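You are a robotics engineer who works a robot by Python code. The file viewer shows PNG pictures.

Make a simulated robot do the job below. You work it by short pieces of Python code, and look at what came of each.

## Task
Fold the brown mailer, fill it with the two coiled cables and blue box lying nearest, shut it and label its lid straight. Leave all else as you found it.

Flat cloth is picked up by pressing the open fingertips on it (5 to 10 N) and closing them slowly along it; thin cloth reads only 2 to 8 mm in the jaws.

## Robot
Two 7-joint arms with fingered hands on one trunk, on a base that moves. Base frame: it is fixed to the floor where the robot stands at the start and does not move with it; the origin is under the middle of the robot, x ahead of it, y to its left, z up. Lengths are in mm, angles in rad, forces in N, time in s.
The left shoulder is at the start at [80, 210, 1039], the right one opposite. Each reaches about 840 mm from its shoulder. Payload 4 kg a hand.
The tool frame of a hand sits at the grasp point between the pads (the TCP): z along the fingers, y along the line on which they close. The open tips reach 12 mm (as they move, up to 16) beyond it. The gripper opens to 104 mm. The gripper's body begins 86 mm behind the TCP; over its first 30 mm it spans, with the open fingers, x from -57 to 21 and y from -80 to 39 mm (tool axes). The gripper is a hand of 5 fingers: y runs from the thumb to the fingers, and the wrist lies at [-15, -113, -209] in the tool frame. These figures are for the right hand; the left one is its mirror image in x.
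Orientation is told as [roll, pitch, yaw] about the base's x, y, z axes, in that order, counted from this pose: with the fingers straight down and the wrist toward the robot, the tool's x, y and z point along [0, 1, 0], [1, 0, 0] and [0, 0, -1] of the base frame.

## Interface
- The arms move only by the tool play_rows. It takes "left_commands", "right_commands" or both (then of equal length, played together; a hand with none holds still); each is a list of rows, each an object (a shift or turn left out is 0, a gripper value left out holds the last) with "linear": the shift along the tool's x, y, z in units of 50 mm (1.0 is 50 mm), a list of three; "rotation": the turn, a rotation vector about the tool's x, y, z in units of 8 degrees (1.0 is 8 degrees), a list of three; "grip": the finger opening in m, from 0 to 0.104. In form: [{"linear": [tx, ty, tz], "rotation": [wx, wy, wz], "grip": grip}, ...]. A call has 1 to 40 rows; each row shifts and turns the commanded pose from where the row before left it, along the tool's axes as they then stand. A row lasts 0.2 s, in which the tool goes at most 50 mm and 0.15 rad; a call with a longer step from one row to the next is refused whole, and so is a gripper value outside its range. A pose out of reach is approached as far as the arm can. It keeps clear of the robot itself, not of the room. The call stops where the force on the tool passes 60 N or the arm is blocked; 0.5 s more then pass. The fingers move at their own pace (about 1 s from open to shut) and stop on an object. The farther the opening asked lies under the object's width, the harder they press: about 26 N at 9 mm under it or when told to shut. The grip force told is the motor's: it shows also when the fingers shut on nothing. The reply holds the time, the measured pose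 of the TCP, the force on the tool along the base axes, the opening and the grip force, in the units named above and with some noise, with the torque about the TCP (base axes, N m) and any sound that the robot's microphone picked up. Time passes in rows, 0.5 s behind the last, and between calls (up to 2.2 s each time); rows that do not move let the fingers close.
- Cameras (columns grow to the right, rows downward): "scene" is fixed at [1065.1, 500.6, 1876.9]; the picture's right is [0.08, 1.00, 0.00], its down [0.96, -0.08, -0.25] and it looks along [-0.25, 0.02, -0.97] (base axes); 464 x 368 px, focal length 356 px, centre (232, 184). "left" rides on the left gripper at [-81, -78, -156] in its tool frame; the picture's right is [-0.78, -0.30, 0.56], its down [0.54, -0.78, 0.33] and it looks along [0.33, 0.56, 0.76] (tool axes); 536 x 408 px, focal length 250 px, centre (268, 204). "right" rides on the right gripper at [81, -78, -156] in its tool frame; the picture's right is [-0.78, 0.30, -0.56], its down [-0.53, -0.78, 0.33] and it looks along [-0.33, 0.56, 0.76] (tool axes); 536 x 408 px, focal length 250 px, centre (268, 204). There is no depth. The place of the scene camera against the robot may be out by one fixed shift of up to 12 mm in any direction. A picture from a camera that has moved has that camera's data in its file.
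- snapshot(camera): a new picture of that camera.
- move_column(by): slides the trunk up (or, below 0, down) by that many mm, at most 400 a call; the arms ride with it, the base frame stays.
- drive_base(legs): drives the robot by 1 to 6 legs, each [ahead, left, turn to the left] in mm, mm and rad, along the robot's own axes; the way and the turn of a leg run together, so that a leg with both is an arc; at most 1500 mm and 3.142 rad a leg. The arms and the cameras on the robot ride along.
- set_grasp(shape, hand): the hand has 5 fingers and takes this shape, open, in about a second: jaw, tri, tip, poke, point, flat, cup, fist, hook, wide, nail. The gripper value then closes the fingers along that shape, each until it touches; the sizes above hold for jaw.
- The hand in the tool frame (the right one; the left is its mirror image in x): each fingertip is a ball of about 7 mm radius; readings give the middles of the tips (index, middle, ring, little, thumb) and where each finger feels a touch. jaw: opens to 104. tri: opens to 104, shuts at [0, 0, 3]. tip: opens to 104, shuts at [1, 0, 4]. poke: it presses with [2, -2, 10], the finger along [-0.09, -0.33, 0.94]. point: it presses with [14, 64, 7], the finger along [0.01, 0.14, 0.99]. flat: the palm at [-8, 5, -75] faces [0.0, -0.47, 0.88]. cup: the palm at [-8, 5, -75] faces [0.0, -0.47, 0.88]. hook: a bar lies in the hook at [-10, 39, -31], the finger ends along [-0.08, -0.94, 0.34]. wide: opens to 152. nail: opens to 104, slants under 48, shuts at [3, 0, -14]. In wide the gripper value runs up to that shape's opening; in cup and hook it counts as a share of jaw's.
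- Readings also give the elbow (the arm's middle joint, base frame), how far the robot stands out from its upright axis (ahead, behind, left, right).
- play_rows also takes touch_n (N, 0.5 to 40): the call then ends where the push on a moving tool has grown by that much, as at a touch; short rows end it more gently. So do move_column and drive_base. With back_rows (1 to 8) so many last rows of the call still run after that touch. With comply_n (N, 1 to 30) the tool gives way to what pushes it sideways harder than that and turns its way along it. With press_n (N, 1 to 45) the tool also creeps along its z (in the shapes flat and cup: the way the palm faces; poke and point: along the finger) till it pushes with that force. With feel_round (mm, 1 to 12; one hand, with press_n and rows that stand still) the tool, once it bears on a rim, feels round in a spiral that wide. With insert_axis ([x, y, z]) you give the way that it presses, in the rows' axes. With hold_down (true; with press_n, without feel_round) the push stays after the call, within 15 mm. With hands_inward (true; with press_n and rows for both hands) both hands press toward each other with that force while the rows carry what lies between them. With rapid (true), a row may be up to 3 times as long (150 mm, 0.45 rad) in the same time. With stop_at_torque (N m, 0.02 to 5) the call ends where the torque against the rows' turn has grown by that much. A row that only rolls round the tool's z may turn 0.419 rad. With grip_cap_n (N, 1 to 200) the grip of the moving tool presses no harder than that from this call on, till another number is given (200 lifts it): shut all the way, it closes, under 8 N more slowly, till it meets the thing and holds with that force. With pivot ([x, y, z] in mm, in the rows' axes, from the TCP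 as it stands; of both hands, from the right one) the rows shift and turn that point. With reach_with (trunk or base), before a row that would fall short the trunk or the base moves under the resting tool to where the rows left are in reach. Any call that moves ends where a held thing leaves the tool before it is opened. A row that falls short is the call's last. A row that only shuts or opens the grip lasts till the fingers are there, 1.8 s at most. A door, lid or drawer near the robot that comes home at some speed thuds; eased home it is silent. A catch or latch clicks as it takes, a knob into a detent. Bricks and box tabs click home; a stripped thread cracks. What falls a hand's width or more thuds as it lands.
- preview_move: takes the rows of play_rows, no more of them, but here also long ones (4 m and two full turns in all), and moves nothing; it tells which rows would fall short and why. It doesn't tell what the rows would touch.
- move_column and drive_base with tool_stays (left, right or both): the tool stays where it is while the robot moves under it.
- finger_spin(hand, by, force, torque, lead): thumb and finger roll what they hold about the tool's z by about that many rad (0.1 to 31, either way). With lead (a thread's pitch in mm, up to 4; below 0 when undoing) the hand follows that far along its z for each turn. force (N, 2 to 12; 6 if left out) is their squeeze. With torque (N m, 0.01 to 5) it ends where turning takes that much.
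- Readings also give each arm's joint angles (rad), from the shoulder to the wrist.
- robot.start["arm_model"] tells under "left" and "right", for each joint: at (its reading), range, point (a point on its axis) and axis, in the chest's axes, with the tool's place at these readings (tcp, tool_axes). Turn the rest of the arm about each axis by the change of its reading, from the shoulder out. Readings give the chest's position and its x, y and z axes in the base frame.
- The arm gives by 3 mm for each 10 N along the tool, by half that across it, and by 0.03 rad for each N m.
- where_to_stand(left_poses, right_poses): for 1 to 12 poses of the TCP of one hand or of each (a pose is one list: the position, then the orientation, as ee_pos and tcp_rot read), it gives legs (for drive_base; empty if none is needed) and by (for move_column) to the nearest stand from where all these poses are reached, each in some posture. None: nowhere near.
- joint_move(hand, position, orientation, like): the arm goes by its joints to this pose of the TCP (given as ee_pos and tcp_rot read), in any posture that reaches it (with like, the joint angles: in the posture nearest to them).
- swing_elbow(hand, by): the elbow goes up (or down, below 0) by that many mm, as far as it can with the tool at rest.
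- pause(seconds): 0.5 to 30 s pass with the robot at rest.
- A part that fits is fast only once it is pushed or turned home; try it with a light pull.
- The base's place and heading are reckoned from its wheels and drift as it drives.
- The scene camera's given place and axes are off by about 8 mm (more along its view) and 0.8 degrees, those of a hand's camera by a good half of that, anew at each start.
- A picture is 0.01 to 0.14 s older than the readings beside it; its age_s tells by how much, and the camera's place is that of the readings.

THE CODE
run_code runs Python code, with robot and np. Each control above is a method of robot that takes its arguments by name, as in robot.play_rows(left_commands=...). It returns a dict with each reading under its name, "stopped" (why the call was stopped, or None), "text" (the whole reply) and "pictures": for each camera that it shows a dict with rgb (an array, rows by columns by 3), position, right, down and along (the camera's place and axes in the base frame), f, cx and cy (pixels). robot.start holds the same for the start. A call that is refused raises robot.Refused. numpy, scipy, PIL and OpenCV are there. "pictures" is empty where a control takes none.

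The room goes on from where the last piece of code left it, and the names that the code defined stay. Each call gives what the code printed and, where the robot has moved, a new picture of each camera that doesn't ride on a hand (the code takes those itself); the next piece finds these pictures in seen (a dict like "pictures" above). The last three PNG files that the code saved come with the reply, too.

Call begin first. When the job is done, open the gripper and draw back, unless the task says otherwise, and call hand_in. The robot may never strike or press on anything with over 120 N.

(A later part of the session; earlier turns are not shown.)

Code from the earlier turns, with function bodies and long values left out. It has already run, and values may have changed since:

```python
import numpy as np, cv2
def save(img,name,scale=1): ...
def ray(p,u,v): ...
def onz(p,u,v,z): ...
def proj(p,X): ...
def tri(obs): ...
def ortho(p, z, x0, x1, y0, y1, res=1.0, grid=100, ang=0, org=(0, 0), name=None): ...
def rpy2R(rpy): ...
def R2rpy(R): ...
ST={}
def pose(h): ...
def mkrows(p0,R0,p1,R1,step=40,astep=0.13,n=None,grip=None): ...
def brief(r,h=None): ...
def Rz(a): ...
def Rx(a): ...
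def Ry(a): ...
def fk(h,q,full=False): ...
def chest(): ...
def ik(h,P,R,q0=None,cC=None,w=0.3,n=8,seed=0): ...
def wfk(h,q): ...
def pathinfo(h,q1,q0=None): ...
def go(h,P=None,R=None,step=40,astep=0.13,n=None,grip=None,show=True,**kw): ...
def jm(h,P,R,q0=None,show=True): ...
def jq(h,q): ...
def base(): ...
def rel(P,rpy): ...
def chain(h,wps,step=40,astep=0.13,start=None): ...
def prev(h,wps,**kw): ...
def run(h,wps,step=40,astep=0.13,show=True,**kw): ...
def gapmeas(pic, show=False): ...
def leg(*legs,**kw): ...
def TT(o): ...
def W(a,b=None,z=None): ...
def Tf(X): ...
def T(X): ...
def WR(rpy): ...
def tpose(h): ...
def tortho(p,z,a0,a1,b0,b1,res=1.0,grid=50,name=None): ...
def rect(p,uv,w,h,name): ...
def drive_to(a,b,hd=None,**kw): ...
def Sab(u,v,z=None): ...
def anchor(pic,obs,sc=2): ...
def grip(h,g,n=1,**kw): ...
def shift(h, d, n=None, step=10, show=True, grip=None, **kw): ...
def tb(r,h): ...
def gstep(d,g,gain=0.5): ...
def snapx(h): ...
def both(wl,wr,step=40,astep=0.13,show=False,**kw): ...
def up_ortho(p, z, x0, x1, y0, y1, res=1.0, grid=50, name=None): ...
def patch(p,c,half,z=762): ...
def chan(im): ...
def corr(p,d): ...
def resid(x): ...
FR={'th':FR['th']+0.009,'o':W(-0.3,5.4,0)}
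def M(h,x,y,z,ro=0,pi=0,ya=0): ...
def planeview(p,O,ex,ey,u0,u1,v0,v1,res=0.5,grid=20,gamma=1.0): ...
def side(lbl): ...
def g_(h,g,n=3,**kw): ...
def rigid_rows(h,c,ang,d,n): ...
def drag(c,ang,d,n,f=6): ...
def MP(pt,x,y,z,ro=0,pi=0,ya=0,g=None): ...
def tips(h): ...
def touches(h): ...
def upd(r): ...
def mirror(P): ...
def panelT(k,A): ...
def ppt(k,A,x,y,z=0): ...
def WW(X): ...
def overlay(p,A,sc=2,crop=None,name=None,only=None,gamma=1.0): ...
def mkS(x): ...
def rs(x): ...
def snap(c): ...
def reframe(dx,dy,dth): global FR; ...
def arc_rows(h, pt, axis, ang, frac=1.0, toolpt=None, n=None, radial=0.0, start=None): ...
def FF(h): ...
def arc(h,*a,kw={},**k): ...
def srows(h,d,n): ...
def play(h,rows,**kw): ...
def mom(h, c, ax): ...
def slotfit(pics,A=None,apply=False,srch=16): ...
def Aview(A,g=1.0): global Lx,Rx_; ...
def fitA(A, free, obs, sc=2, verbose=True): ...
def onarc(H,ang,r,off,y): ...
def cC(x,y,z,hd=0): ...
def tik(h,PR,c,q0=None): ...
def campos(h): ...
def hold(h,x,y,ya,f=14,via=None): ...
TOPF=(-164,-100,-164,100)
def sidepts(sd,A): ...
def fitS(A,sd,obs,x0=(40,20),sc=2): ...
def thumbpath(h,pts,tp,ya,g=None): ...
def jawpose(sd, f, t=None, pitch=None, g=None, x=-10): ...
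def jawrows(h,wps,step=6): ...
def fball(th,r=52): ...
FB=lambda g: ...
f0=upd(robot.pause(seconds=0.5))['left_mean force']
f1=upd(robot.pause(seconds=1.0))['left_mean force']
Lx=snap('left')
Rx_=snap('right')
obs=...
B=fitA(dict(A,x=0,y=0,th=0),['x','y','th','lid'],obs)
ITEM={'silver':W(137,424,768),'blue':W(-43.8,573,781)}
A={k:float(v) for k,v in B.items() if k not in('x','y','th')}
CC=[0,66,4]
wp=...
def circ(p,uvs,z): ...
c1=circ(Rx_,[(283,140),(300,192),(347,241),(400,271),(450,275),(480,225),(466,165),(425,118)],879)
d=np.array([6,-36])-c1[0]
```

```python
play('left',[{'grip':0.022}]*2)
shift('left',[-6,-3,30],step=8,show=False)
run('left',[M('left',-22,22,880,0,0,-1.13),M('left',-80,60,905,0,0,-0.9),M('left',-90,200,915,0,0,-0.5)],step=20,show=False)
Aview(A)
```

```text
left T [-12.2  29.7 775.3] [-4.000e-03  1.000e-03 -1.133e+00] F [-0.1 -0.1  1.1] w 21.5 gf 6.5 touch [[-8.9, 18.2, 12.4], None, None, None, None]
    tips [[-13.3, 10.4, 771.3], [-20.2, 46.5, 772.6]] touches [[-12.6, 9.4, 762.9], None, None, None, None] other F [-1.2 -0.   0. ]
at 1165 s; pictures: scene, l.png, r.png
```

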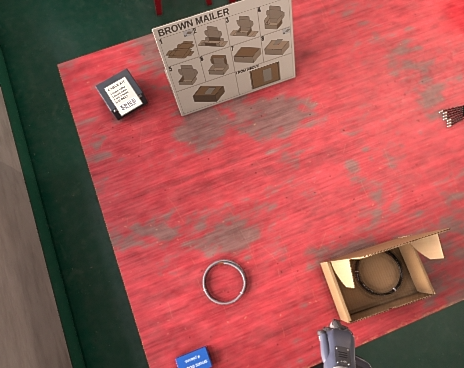

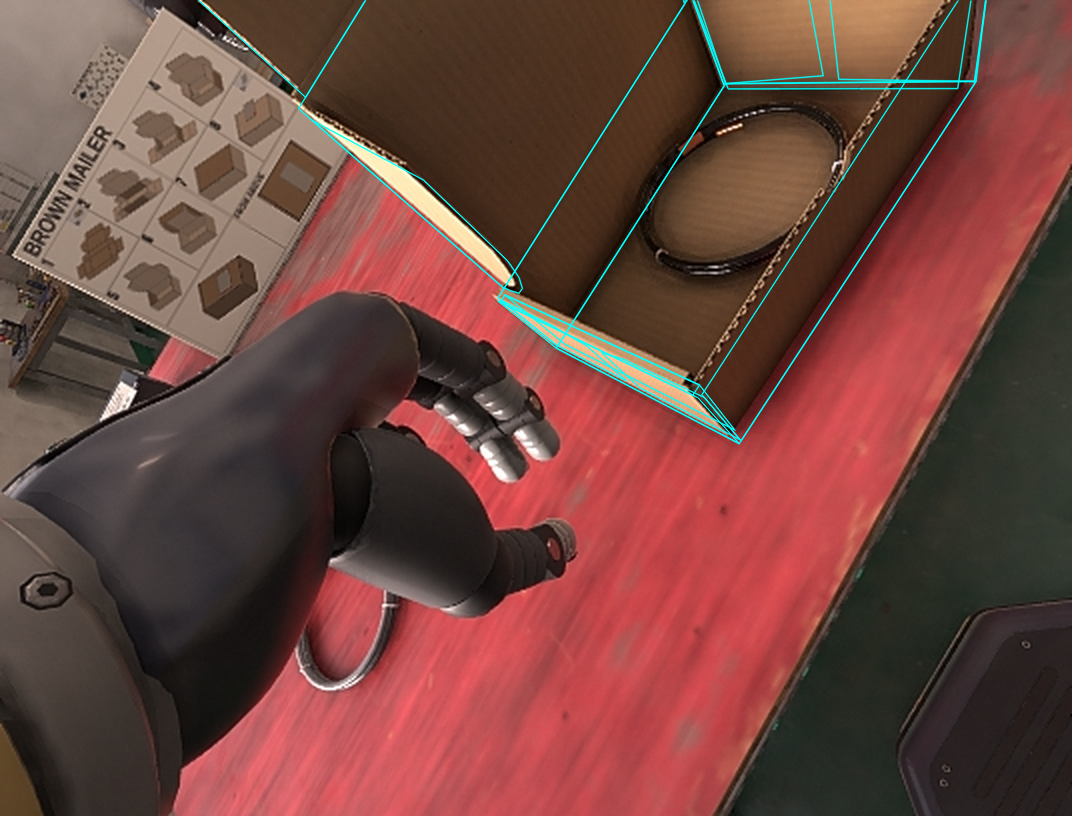

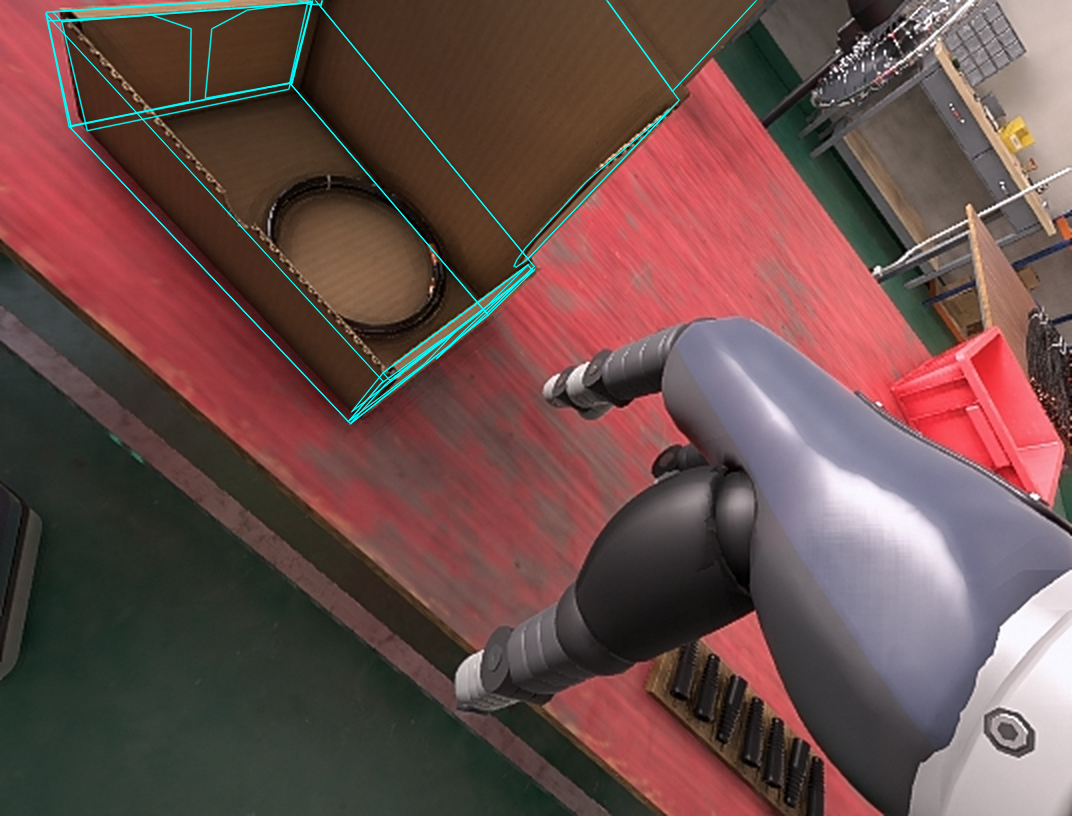

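```python
obs=[(Rx_,'base',(-86,-130),(356,414)),(Rx_,'base',(-86,130),(82,122)),(Rx_,'lid',(326,-118),(688,93)),(Rx_,'front',TOPF,(300,280)),(Rx_,'front',TOPF,(150,115)),
(Lx,'base',(-86,130),(734,436)),(Lx,'sideL',(86,207),(493,294)),(Lx,'base',(-86,-130),(972,80)),(Lx,'front',TOPF,(800,228)),(Lx,'base',(85,-121),(717,85))]
B=fitA(dict(A,x=0,y=0,th=0),['x','y','th','lid','front'],obs)
reframe(B['x'],B['y'],B['th']); A={k:float(v) for k,v in B.items() if k not in('x','y','th')}
print('black',circ(Lx,[(780,108),(838,150),(775,250),(715,270),(660,254),(650,195),(695,142)],769))
s=Tf(ITEM['silver']); print(s)
g_('left',0.04)
run('left',[M('left',-60,330,900,0,0,-0.2),M('left',s[0]-59,s[1],850,0,0,0)],step=30,show=False)
Lx=snap('left'); up_ortho(Lx,768,-120,280,300,700,0.5,50,'o.png');
```

```text
{'x': 6.6, 'y': -1.3, 'th': -0.006, 'lid': 1.6, 'front': 87.6} res [ 1.   4.3 -1.8  0.3  1.3  2.3  0.2  0.  -2.5  2.3 -0.6  0.5 -1.4 -1.3
 -0.2 -0.5  2.1]
black (array([ 10.5, -30.8]), 66.8)
[117.01660106 427.23442867 768.        ]
at 1172 s; pictures: scene, o.png
```

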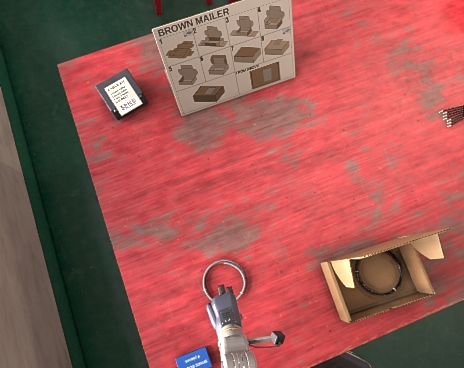

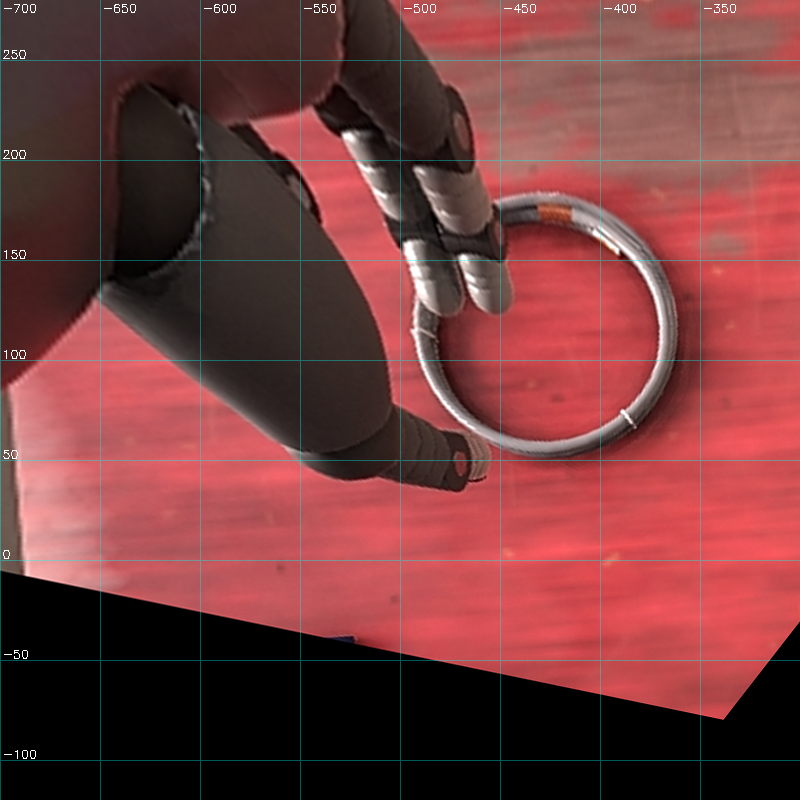

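```python
run('left',[M('left',56.5,427.5,800,0,0,0)],step=15,show=False)
r=run('left',[M('left',56.5,427.5,773,0,0,0)],step=5,touch_n=3)
r=play('left',[{'grip':0.0}]*4,grip_cap_n=18)
shift('left',[0,0,110],step=12)
CC=[0,61,4]
wp=[MP(CC,-65,250,895,0,0,-0.9),MP(CC,-70,60,895,0,0,-1.13),MP(CC,-55,-25,890,0,0,-1.13),MP(CC,2,-28,870,0,0,-1.13)]
if ST['left_grip_width']>2 and prev('left',wp): run('left',wp,step=25,astep=0.08)
Aview(A)
```

```text
left pos [1124.9, 594.5, 773.1] rot [0.002, -0.001, -2.722] F [0.5, 0.1, -0.8] w 39.8 gf 0.1
   q [0.672, 0.565, -0.885, 1.52, 0.305, -1.239, 0.227] elbow [-329.   512.5  877.8]
left T [ 58.  428.1 772.8] [ 0.002 -0.001  0.003] F [-0.  -0.8 -0.7] w 3.6 gf 18.0 touch [[-8.3, 3.1, 3.6], [8.9, 1.6, 2.9], None, None, [0.3, -5.4, 3.3]]
    tips [[65.2, 420.2, 768.7], [47.3, 427.8, 771.0]] touches [[61.1, 419.8, 769.2], [59.6, 437.0, 769.9], None, None, [52.6, 428.3, 769.5]] other F [-0.2 -0.1 -0.3]
left T [ 58.5 428.3 881.5] [ 0.003  0.002 -0.006] F [-0.4 -0.1 -2.1] w 4.1 gf 18.0 touch [[-8.0, 4.3, 3.0], [11.3, 4.0, 2.9], None, None, [1.0, -4.8, 3.4]]
17 every row is in reach
left pos [1039.4, 996.0, 876.8] rot [-0.003, -0.006, 2.429] F [0.2, -0.9, -0.4] w 3.2 gf 18.1
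left_touch [[-8.3, 1.9, 2.6], [11.4, 3.5, 2.9], None, None, [0.8, -6.8, 2.5]]
   q [-0.168, 1.019, -0.92, 1.281, 0.846, -1.269, -0.058] elbow [-183.7  389.1  968.4]
at 1189 s; pictures: scene, l.png, r.png
```

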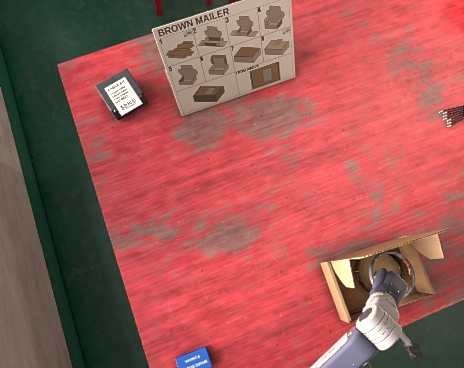

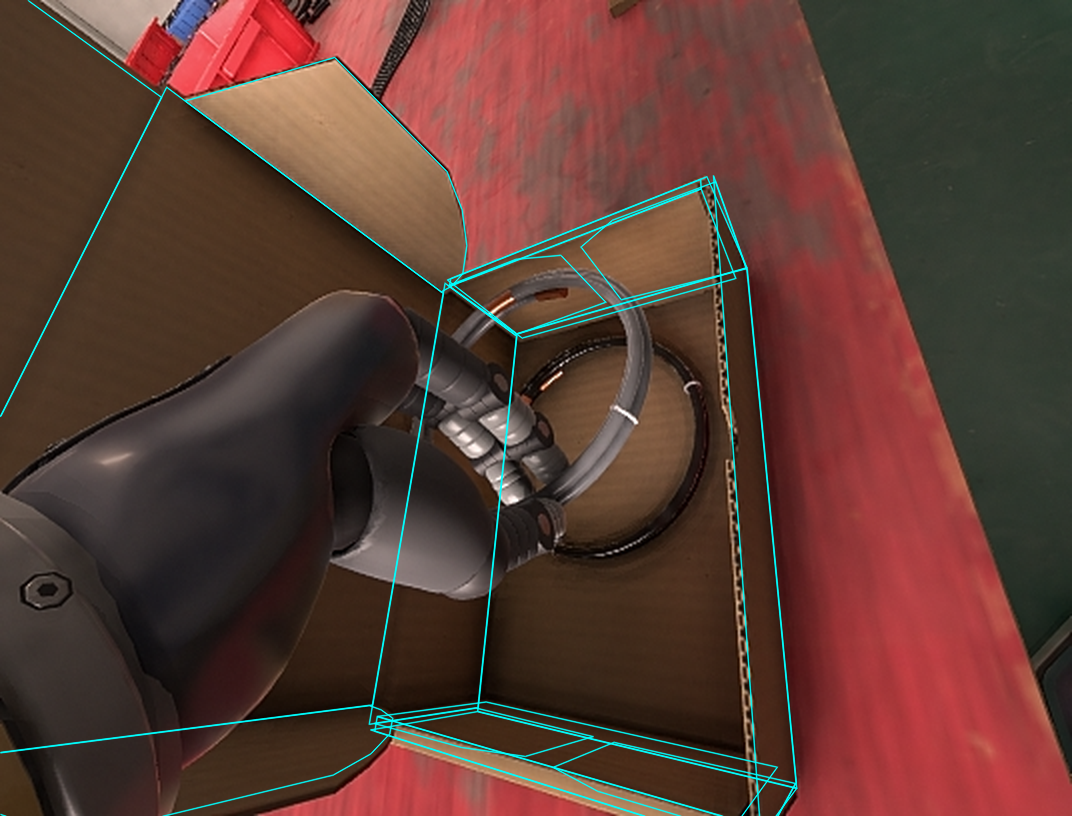

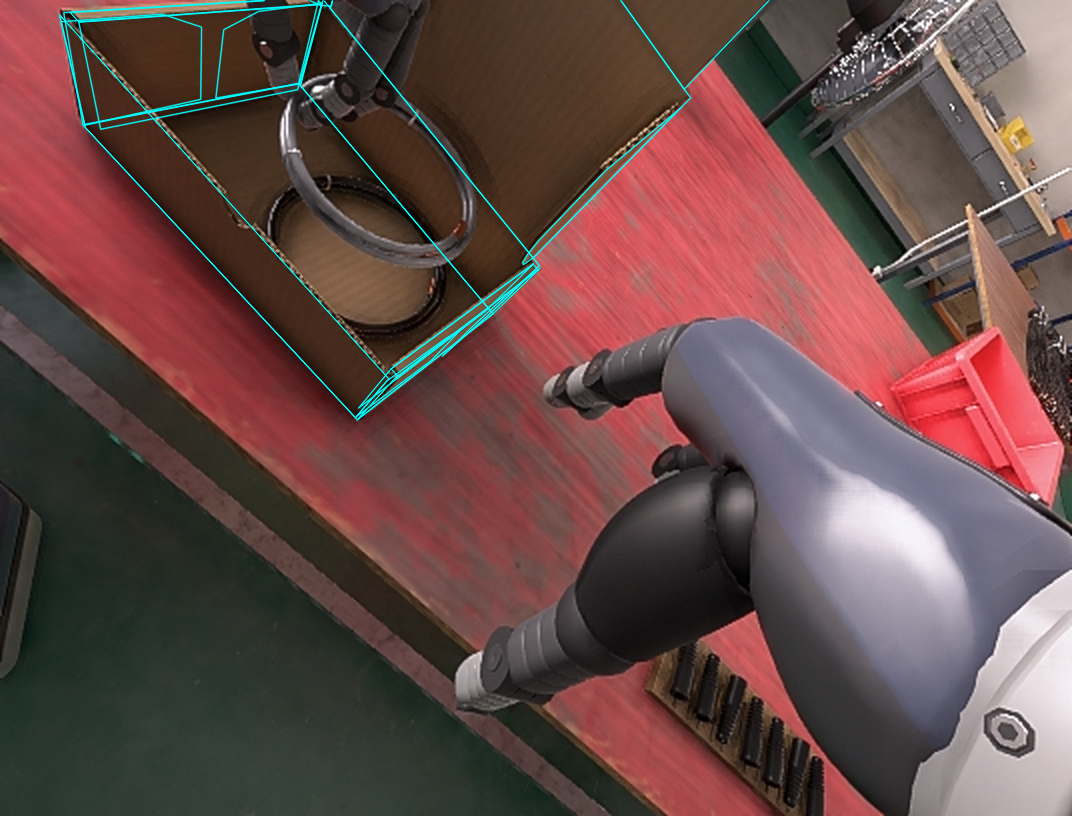

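```python
for a,b in [((624,414),(291,152)),((502,305),(460,228))]:
    X,e=tri([(Lx,a[0]/2,a[1]/2),(Rx_,b[0]/2,b[1]/2)]); print(T(X),np.round(e,1))
shift('left',[4,-2,-40],step=10,show=False)
p,_=tpose('left'); r=shift('left',[0,0,800-p[2]],step=8,touch_n=3)
p,_=tpose('left'); r=shift('left',[0,0,783-p[2]],step=3,touch_n=2)
Lx=snap('left'); overlay(Lx,A,2,None,'l0.png',gamma=0.7)
play('left',[{'grip':0.024}]*2)
shift('left',[-2,0,30],step=8,show=False)
run('left',[M('left',-22,22,880,0,0,-1.13),M('left',-80,60,905,0,0,-0.9),M('left',-90,200,915,0,0,-0.5)],step=20,show=False)
Aview(A,0.7)
```

```text
[-5.800e+01  8.000e-01  8.731e+02] [1.1 1.1]
[ 17.7 -75.7 861.6] [1.8 1.8]
left T [-19.2  25.3 800.1] [-0.005 -0.005 -1.126] F [-0.  -0.5 -0.3] w 3.3 gf 18.2 touch [[-8.6, 2.1, 3.9], [11.3, 2.3, 4.1], None, None, [0.1, -5.2, 3.6]]
left T [-18.9  24.8 789.9] [-0.005 -0.007 -1.126] F [-0.   0.9  0.5] w 3.3 gf 18.1 touch [[-7.8, 2.7, 4.4], [9.8, 0.8, 2.5], None, None, [-0.2, -6.5, 3.2]]
  STOPPED stopped in row 6 (left hand): the force on the tool changed by as much as was asked; the commanded pose now lies on the row's line, as far along as the tool got
left T [-18.9  24.9 789.7] [-0.005 -0.007 -1.126] F [ 0.3 -0.5 -0.5] w 23.5 gf 0.1 touch None
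    tips [[-18.6, 3.2, 785.6], [-26.9, 43.4, 785.6]] touches None other F [-0.1 -0.2  0.1]
at 1204 s; pictures: scene, l0.png, l.png, r.png
```

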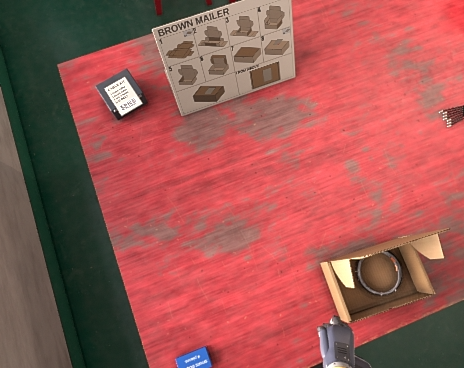

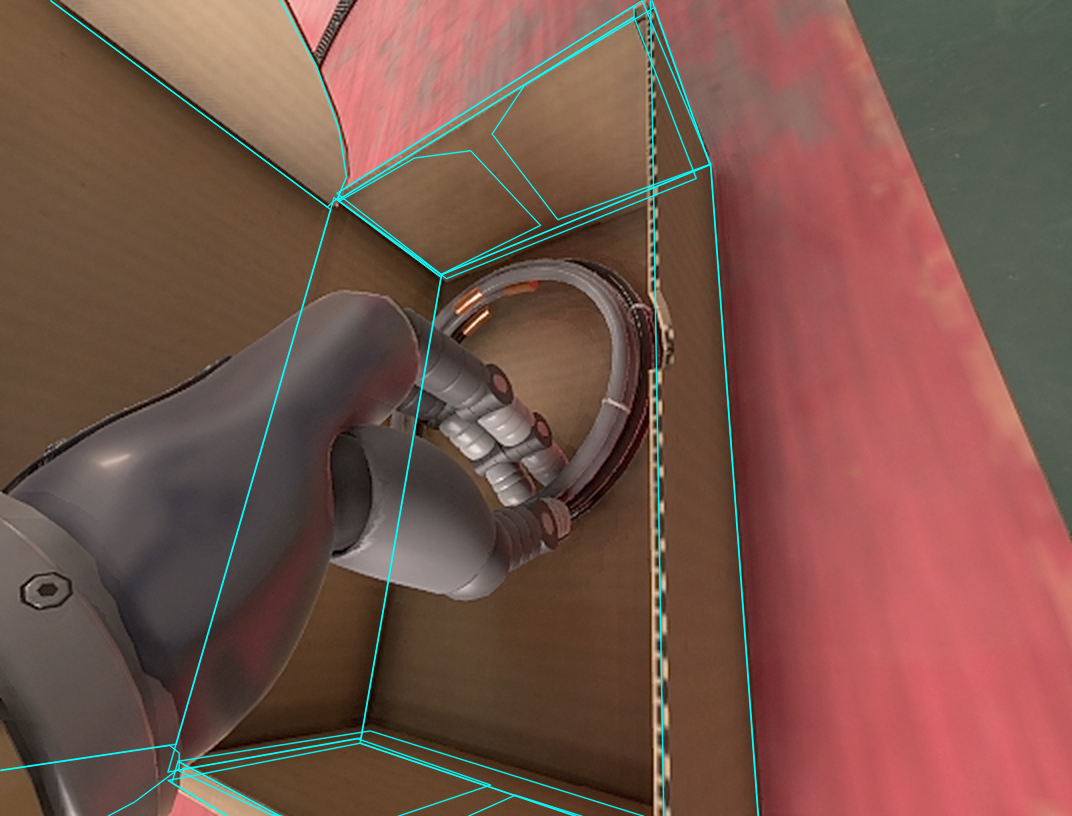

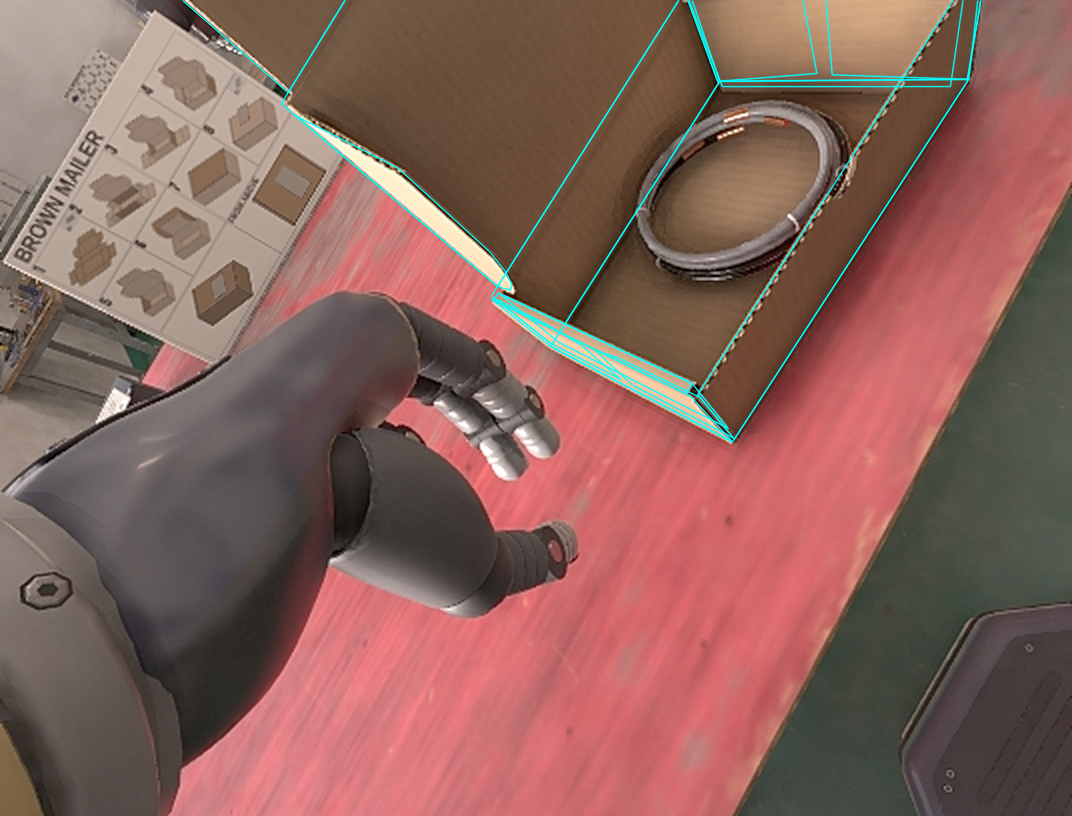

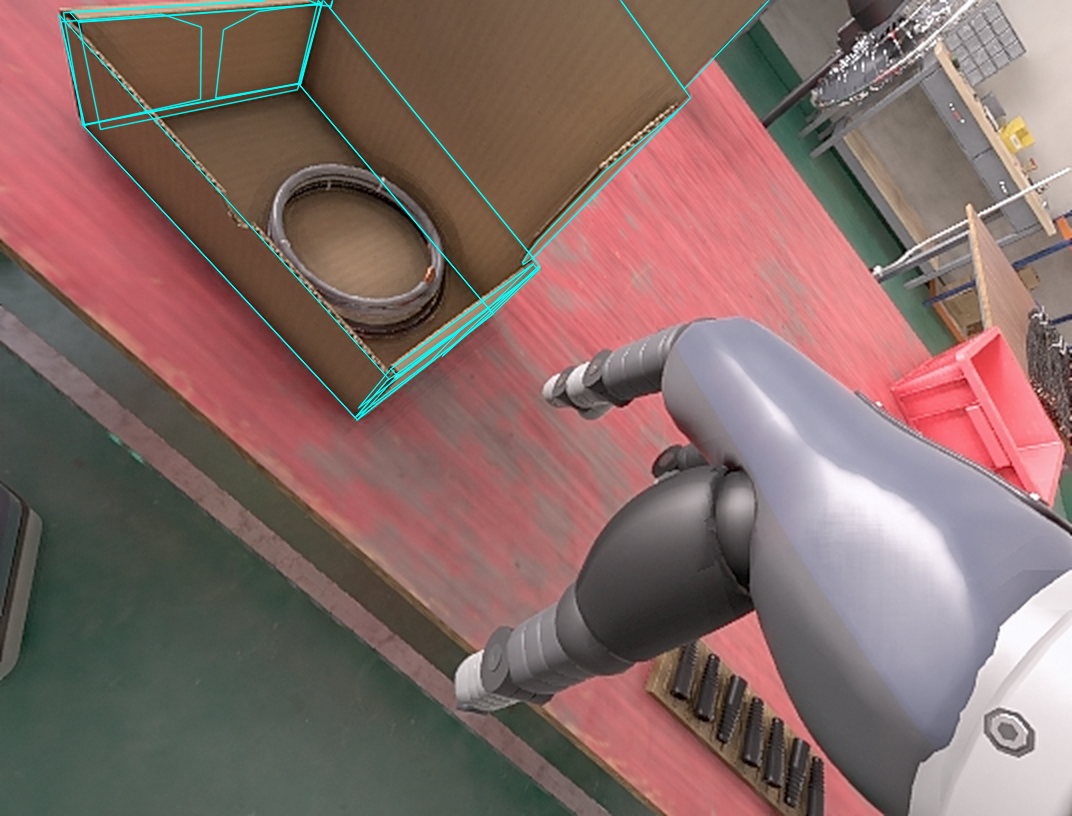

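```python
b=Tf(ITEM['blue']); print(b)
g_('left',0.104)
wp=[M('left',-80,400,900,0,0,-0.9),M('left',b[0]-12,b[1],850,0.15,0,-1.52)]
if prev('left',wp): run('left',wp,step=30)
Lx=snap('left'); overlay(Lx,None,2,None,'l.png'); up_ortho(Lx,781,-140,20,490,650,0.2,20,'o.png'); print(np.round(tips('left'),1))
```

```text
[-66.92851217 572.33382675 781.        ]
11 every row is in reach
left pos [1311.6, 517.7, 852.2] rot [0.148, -0.001, 2.044] F [-0.2, -0.1, 0.1] w 103.2 gf 0.0
   q [1.236, 0.948, -0.997, 1.372, 1.487, -1.812, -1.599] elbow [-382.5  634.1  955.9]
[[-86.5 514.6 847.9]
 [-69.4 515.2 849.3]
 [-65.6 582.3 910.1]
 [-55.5 583.1 918.4]
 [-84.6 633.  850. ]]
at 1212 s; pictures: scene, l.png, o.png
```

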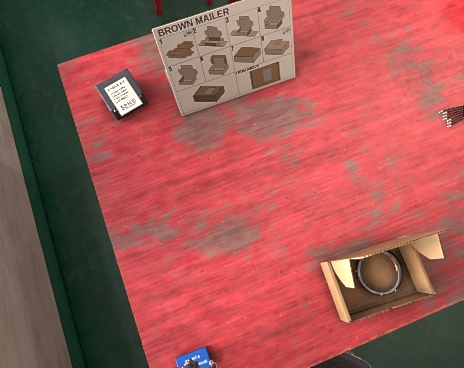

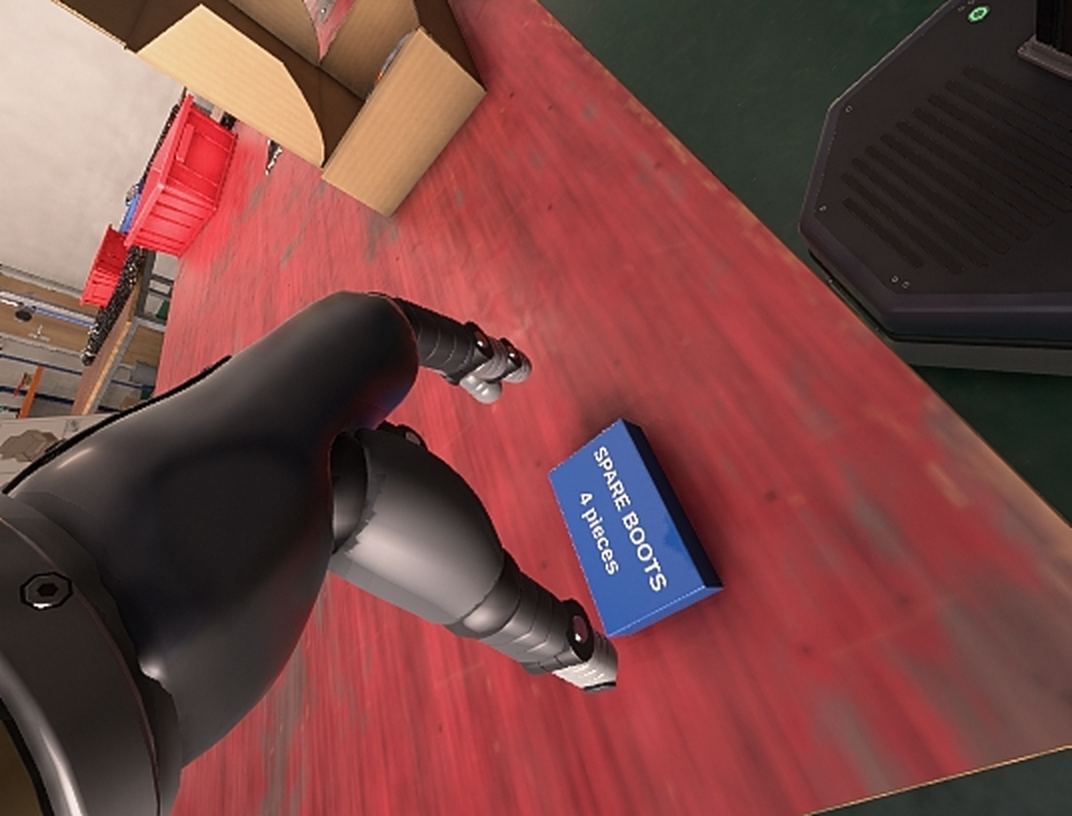

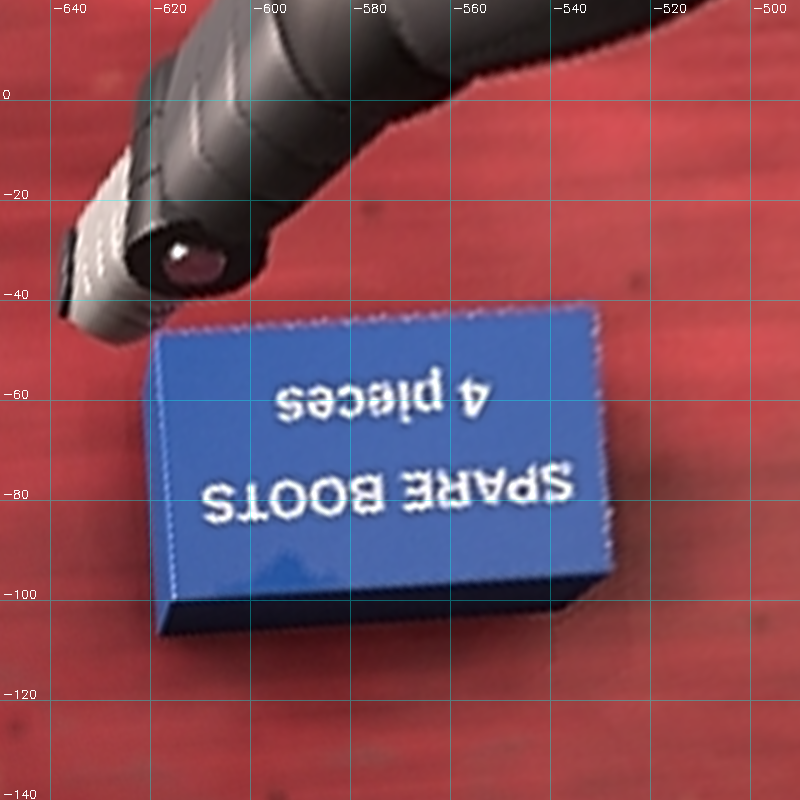

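```python
run('left',[M('left',-80.5,572.3,805,0.15,0,-1.505)],step=12,show=False); print(np.round(tips('left')[[0,1,4]],1))
r=run('left',[M('left',-80.5,572.3,776,0.15,0,-1.505)],step=5,touch_n=2.5)
if not r['stopped'] or tpose('left')[0][2]<779:
    r=play('left',[{'grip':0.06}]*4,grip_cap_n=14)
    shift('left',[0,0,110],step=12)
    wp=[M('left',-90,400,900,0.15,0,-0.8),M('left',-90,220,900,0.15,0,-0.1),M('left',-80,64,895,0.15,0,0),M('left',-4,62,875,0.15,0,0)]
    if ST['left_grip_width']>80 and prev('left',wp): run('left',wp,step=25,astep=0.08)
Aview(A,0.7)
```

```text
[[-86.9 511.3 798.4]
 [-69.8 511.9 799.9]
 [-85.2 629.7 800.8]]
left pos [1308.6, 517.0, 776.1] rot [0.147, -0.001, 2.052] F [0.8, -0.6, 0.2] w 103.2 gf 0.1
   q [1.246, 0.834, -1.073, 1.276, 1.384, -1.696, -1.742] elbow [-390.9  614.4  930.5]
left T [-78.4 573.4 776.3] [ 1.490e-01 -1.000e-03 -1.506e+00] F [-0.4 -0.4 -0.2] w 84.2 gf 13.5 touch [[-9.3, 44.8, 3.1], [9.0, 44.8, 4.1], None, None, [0.3, -45.0, 0.4]]
    tips [[-83.4, 524.3, 770.9], [-80.7, 623.3, 772.9]] touches [[-84.2, 528.1, 771.9], [-66.0, 529.3, 773.6], None, None, [-80.9, 618.3, 775.9]] other F [-0.2 -0.5 -0.9]
left T [-80.  570.7 886.9] [ 0.155  0.    -1.503] F [ 0.1 -0.9 -0.1] w 84.2 gf 13.9 touch [[-8.9, 44.0, 3.9], [8.8, 43.5, 4.1], None, None, [-0.3, -45.5, 0.3]]
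18 every row is in reach
left pos [1034.1, 953.5, 874.2] rot [0.153, 0.002, -2.721] F [-0.8, 0.1, 0.1] w 83.9 gf 14.0
left_touch [[-8.7, 43.2, 2.8], [9.1, 44.1, 3.8], None, None, [0.5, -45.0, 0.2]]
   q [-0.389, 1.122, -1.051, 1.175, 0.269, -1.731, 1.122] elbow [-177.5  331.6  998.9]
at 1229 s; pictures: scene, l.png, r.png
```

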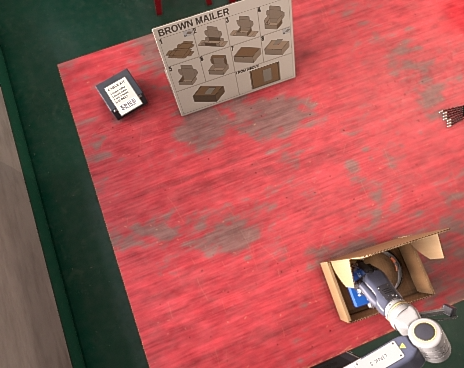

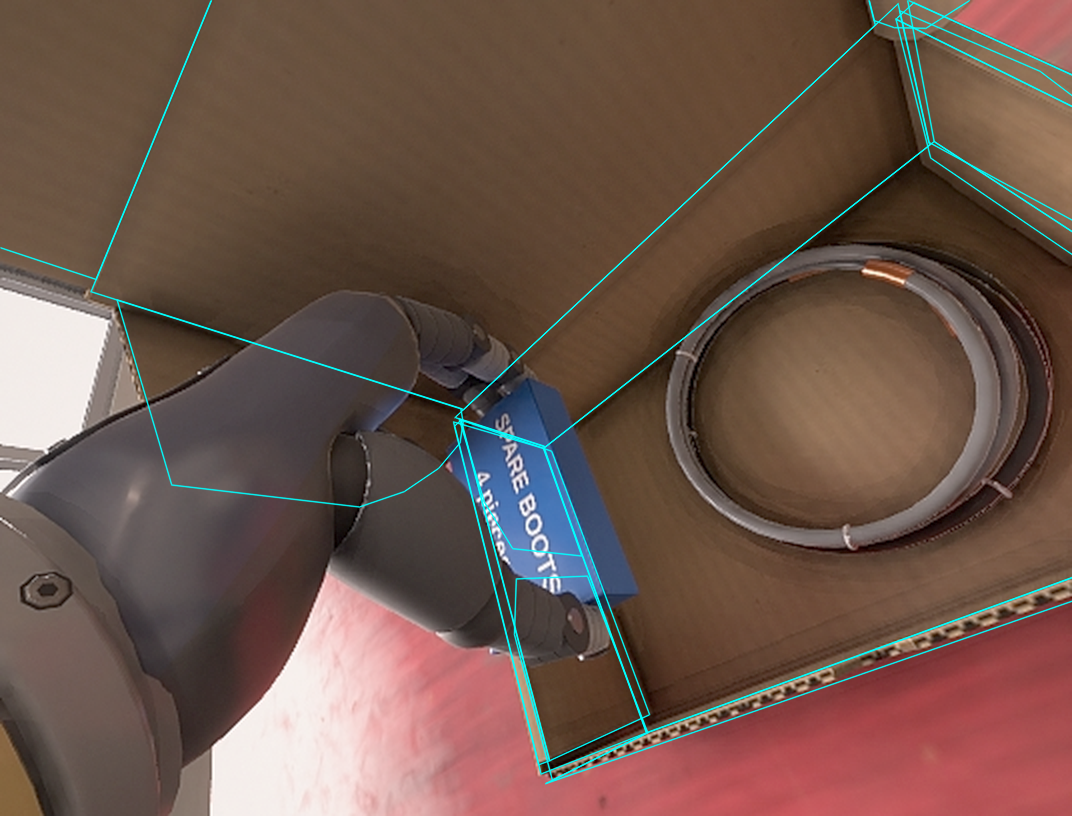

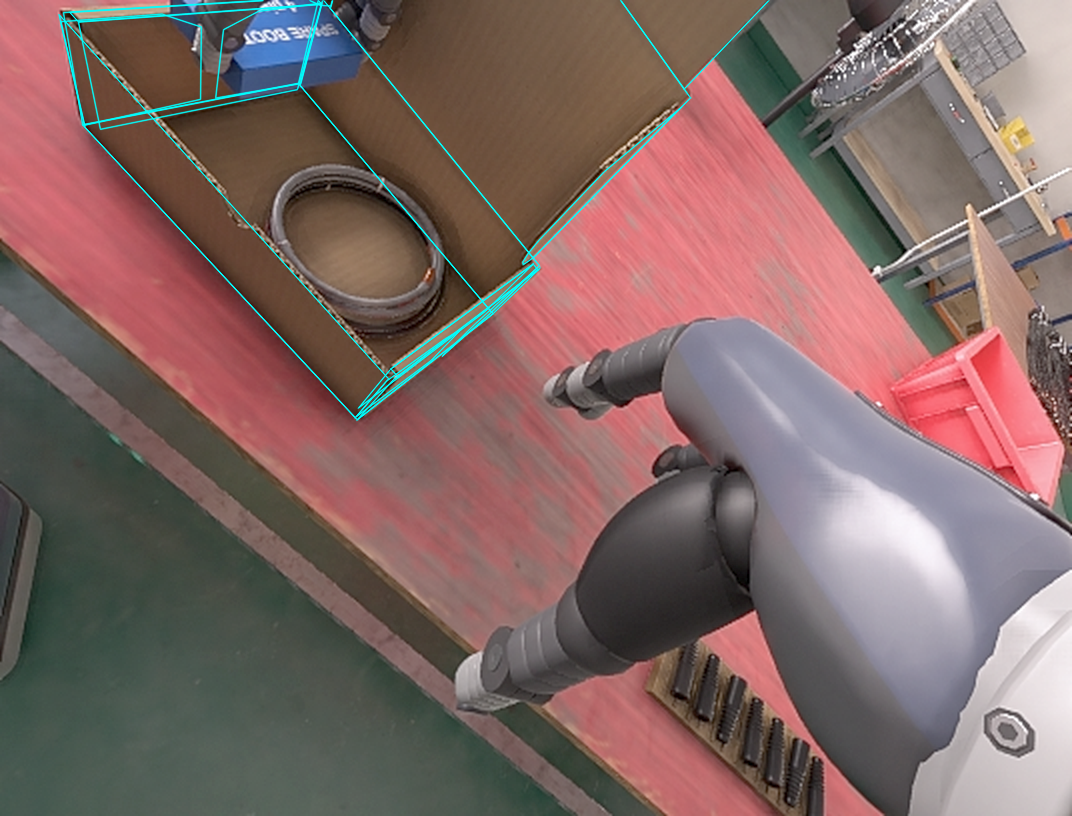

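```python
print(circ(Lx,[(670,400),(700,492),(780,540),(850,548),(760,272),(690,330)],781))
run('left',[M('left',0,65,830,0.15,0,0)],step=10,touch_n=3,show=False)
r=run('left',[M('left',0,65,790,0.15,0,0)],step=8,touch_n=2.5)
if not r['stopped']: r=run('left',[M('left',0,65,776,0.15,0,0)],step=3,touch_n=2)
print(tpose('left')); Lx=snap('left'); overlay(Lx,A,2,None,'l0.png',gamma=0.7)
if tpose('left')[0][2]<782:
    play('left',[{'grip':0.1}]*2)
    run('left',[M('left',0,63,870,0.15,0,0),M('left',-80,64,900,0.1,0,0),M('left',-110,200,930,0,0,-0.4)],step=18,show=False)
Aview(A,0.7)
```

```text
(array([ 11.4, -25.3]), 66.6)
left pos [1029.9, 950.8, 790.6] rot [0.146, -0.003, -2.732] F [0.4, 0.2, -0.4] w 84.1 gf 14.2
left_touch [[-8.7, 45.1, 2.9], [7.3, 43.8, 4.1], None, None, [0.1, -45.0, 0.1]]
   q [-0.38, 0.993, -1.119, 1.086, 0.201, -1.541, 1.187] elbow [-191.2  341.5  967.4]
left pos [1030.1, 950.6, 779.4] rot [0.15, -0.003, -2.725] F [0.2, 0.8, -0.3] w 83.8 gf 14.0
STOPPED stopped in row 5 (left hand): the force on the tool changed by as much as was asked; the commanded pose now lies on the row's line, as far along as the tool got
left_touch [[-8.5, 44.3, 3.5], [8.3, 44.2, 3.3], None, None, [-1.0, -44.7, 0.7]]
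   q [-0.389, 0.977, -1.122, 1.066, 0.185, -1.525, 1.199] elbow [-198.1  338.5  963.3]
(array([  0.98910977,  64.13308825, 779.4       ]), array([ 0.15      , -0.003     ,  0.00032839]))
left T [  1.   64.2 779.4] [ 0.15  -0.003  0.   ] F [ 0.8 -0.9  0.3] w 96.8 gf 0.1 touch None
    tips [[54.1, 56.8, 773.3], [-57.4, 64.8, 777.7]] touches None other F [-0.3  0.   0.8]
at 1245 s; pictures: scene, l0.png, l.png, r.png
```

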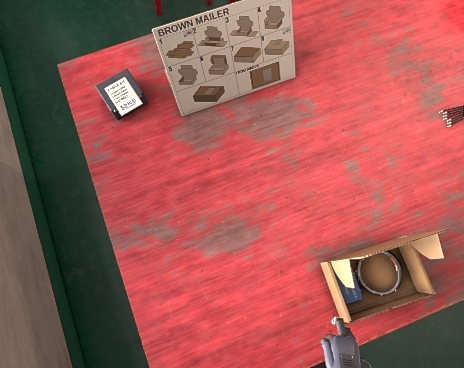

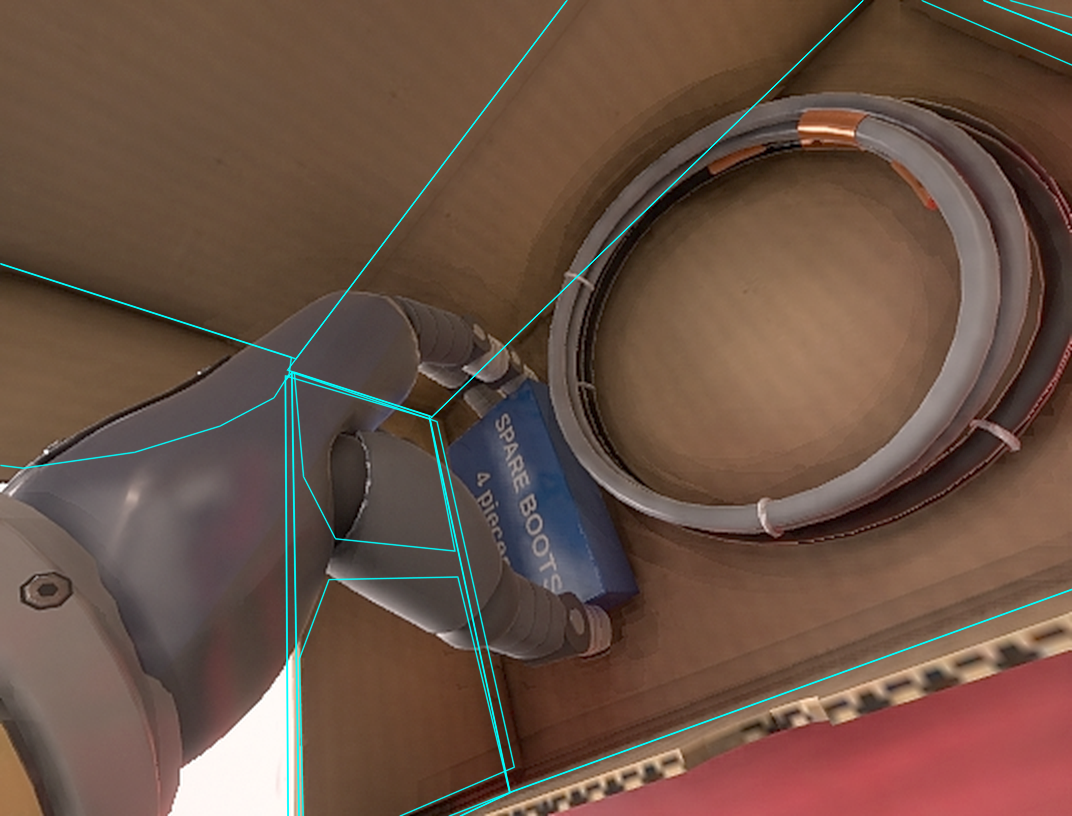

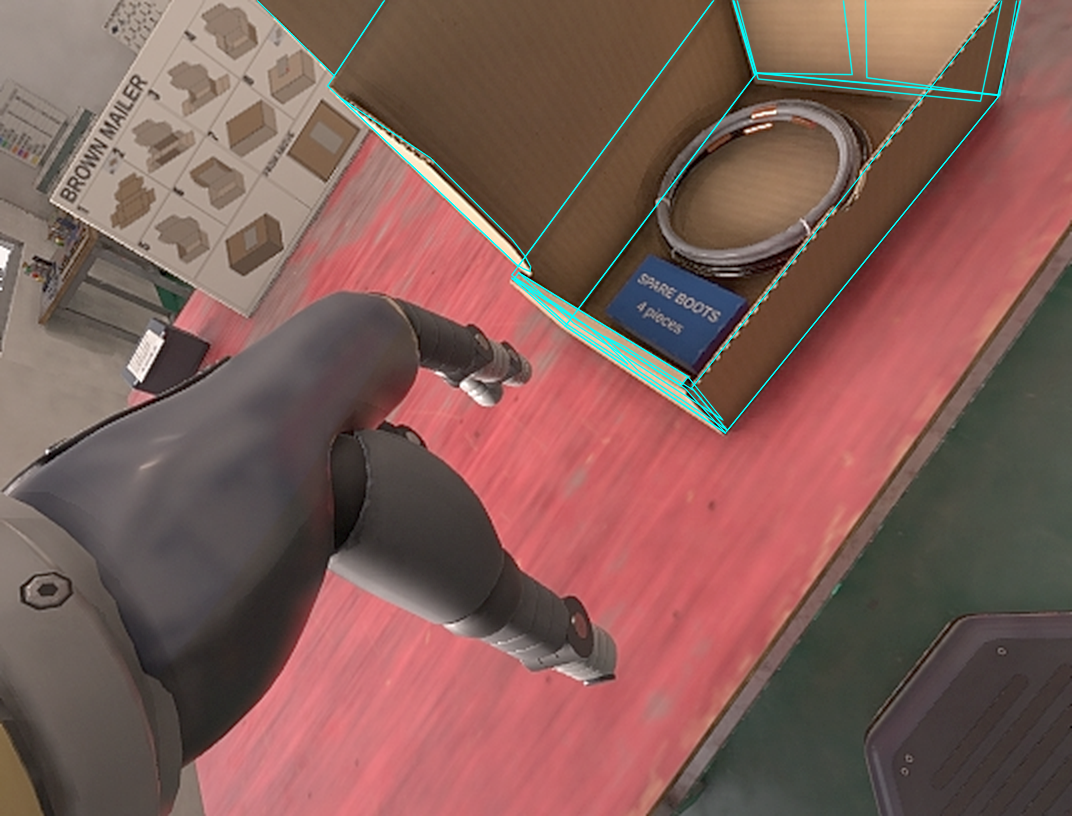

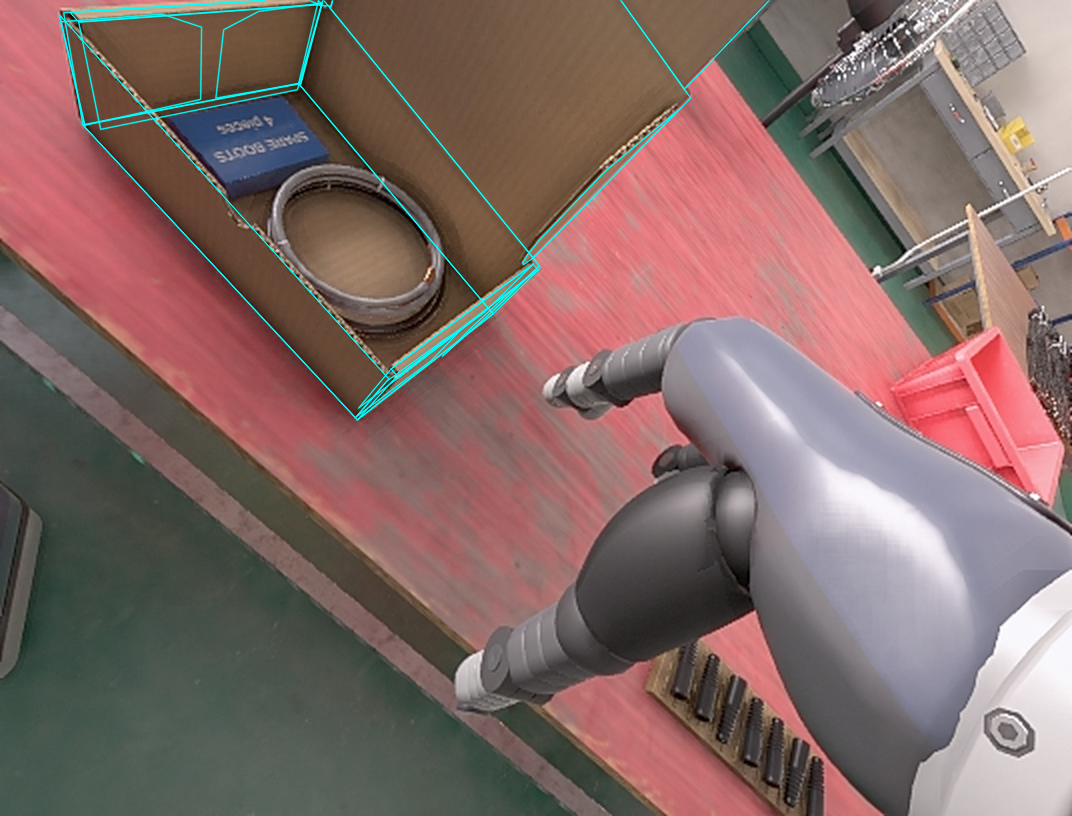

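```python
print(T(base()[0]),(base()[1]-FR['th'])%(2*np.pi))
run('right',[M('right',-170,-130,980,0,0,0.3)],step=30,show=False)
run('left',[M('left',-120,330,960,0,0,-0.3)],step=30,show=False)
drive_to(-495,-30,0)
wp=[M('left',-90,190,930,0,0,-0.4)]
run('left',wp,step=30,show=False); run('right',[M('right',-90,-190,930,0,0,0.4)],step=30,show=False)
Aview(A,0.8); print(ST['chest position'],ST['trunk travel left (down, up)'])
```

```text
[-501.8  189.1    0. ] 0.05332838815417951
base [-499.6  -30.9] -6.2939 stopped None dt 2.6 [468.0, 270.0, 483.0, 504.0]
[1445.2, 1240.8, 1137.5] [-512.0, 328.0]
at 1257 s; pictures: scene, l.png, r.png
```

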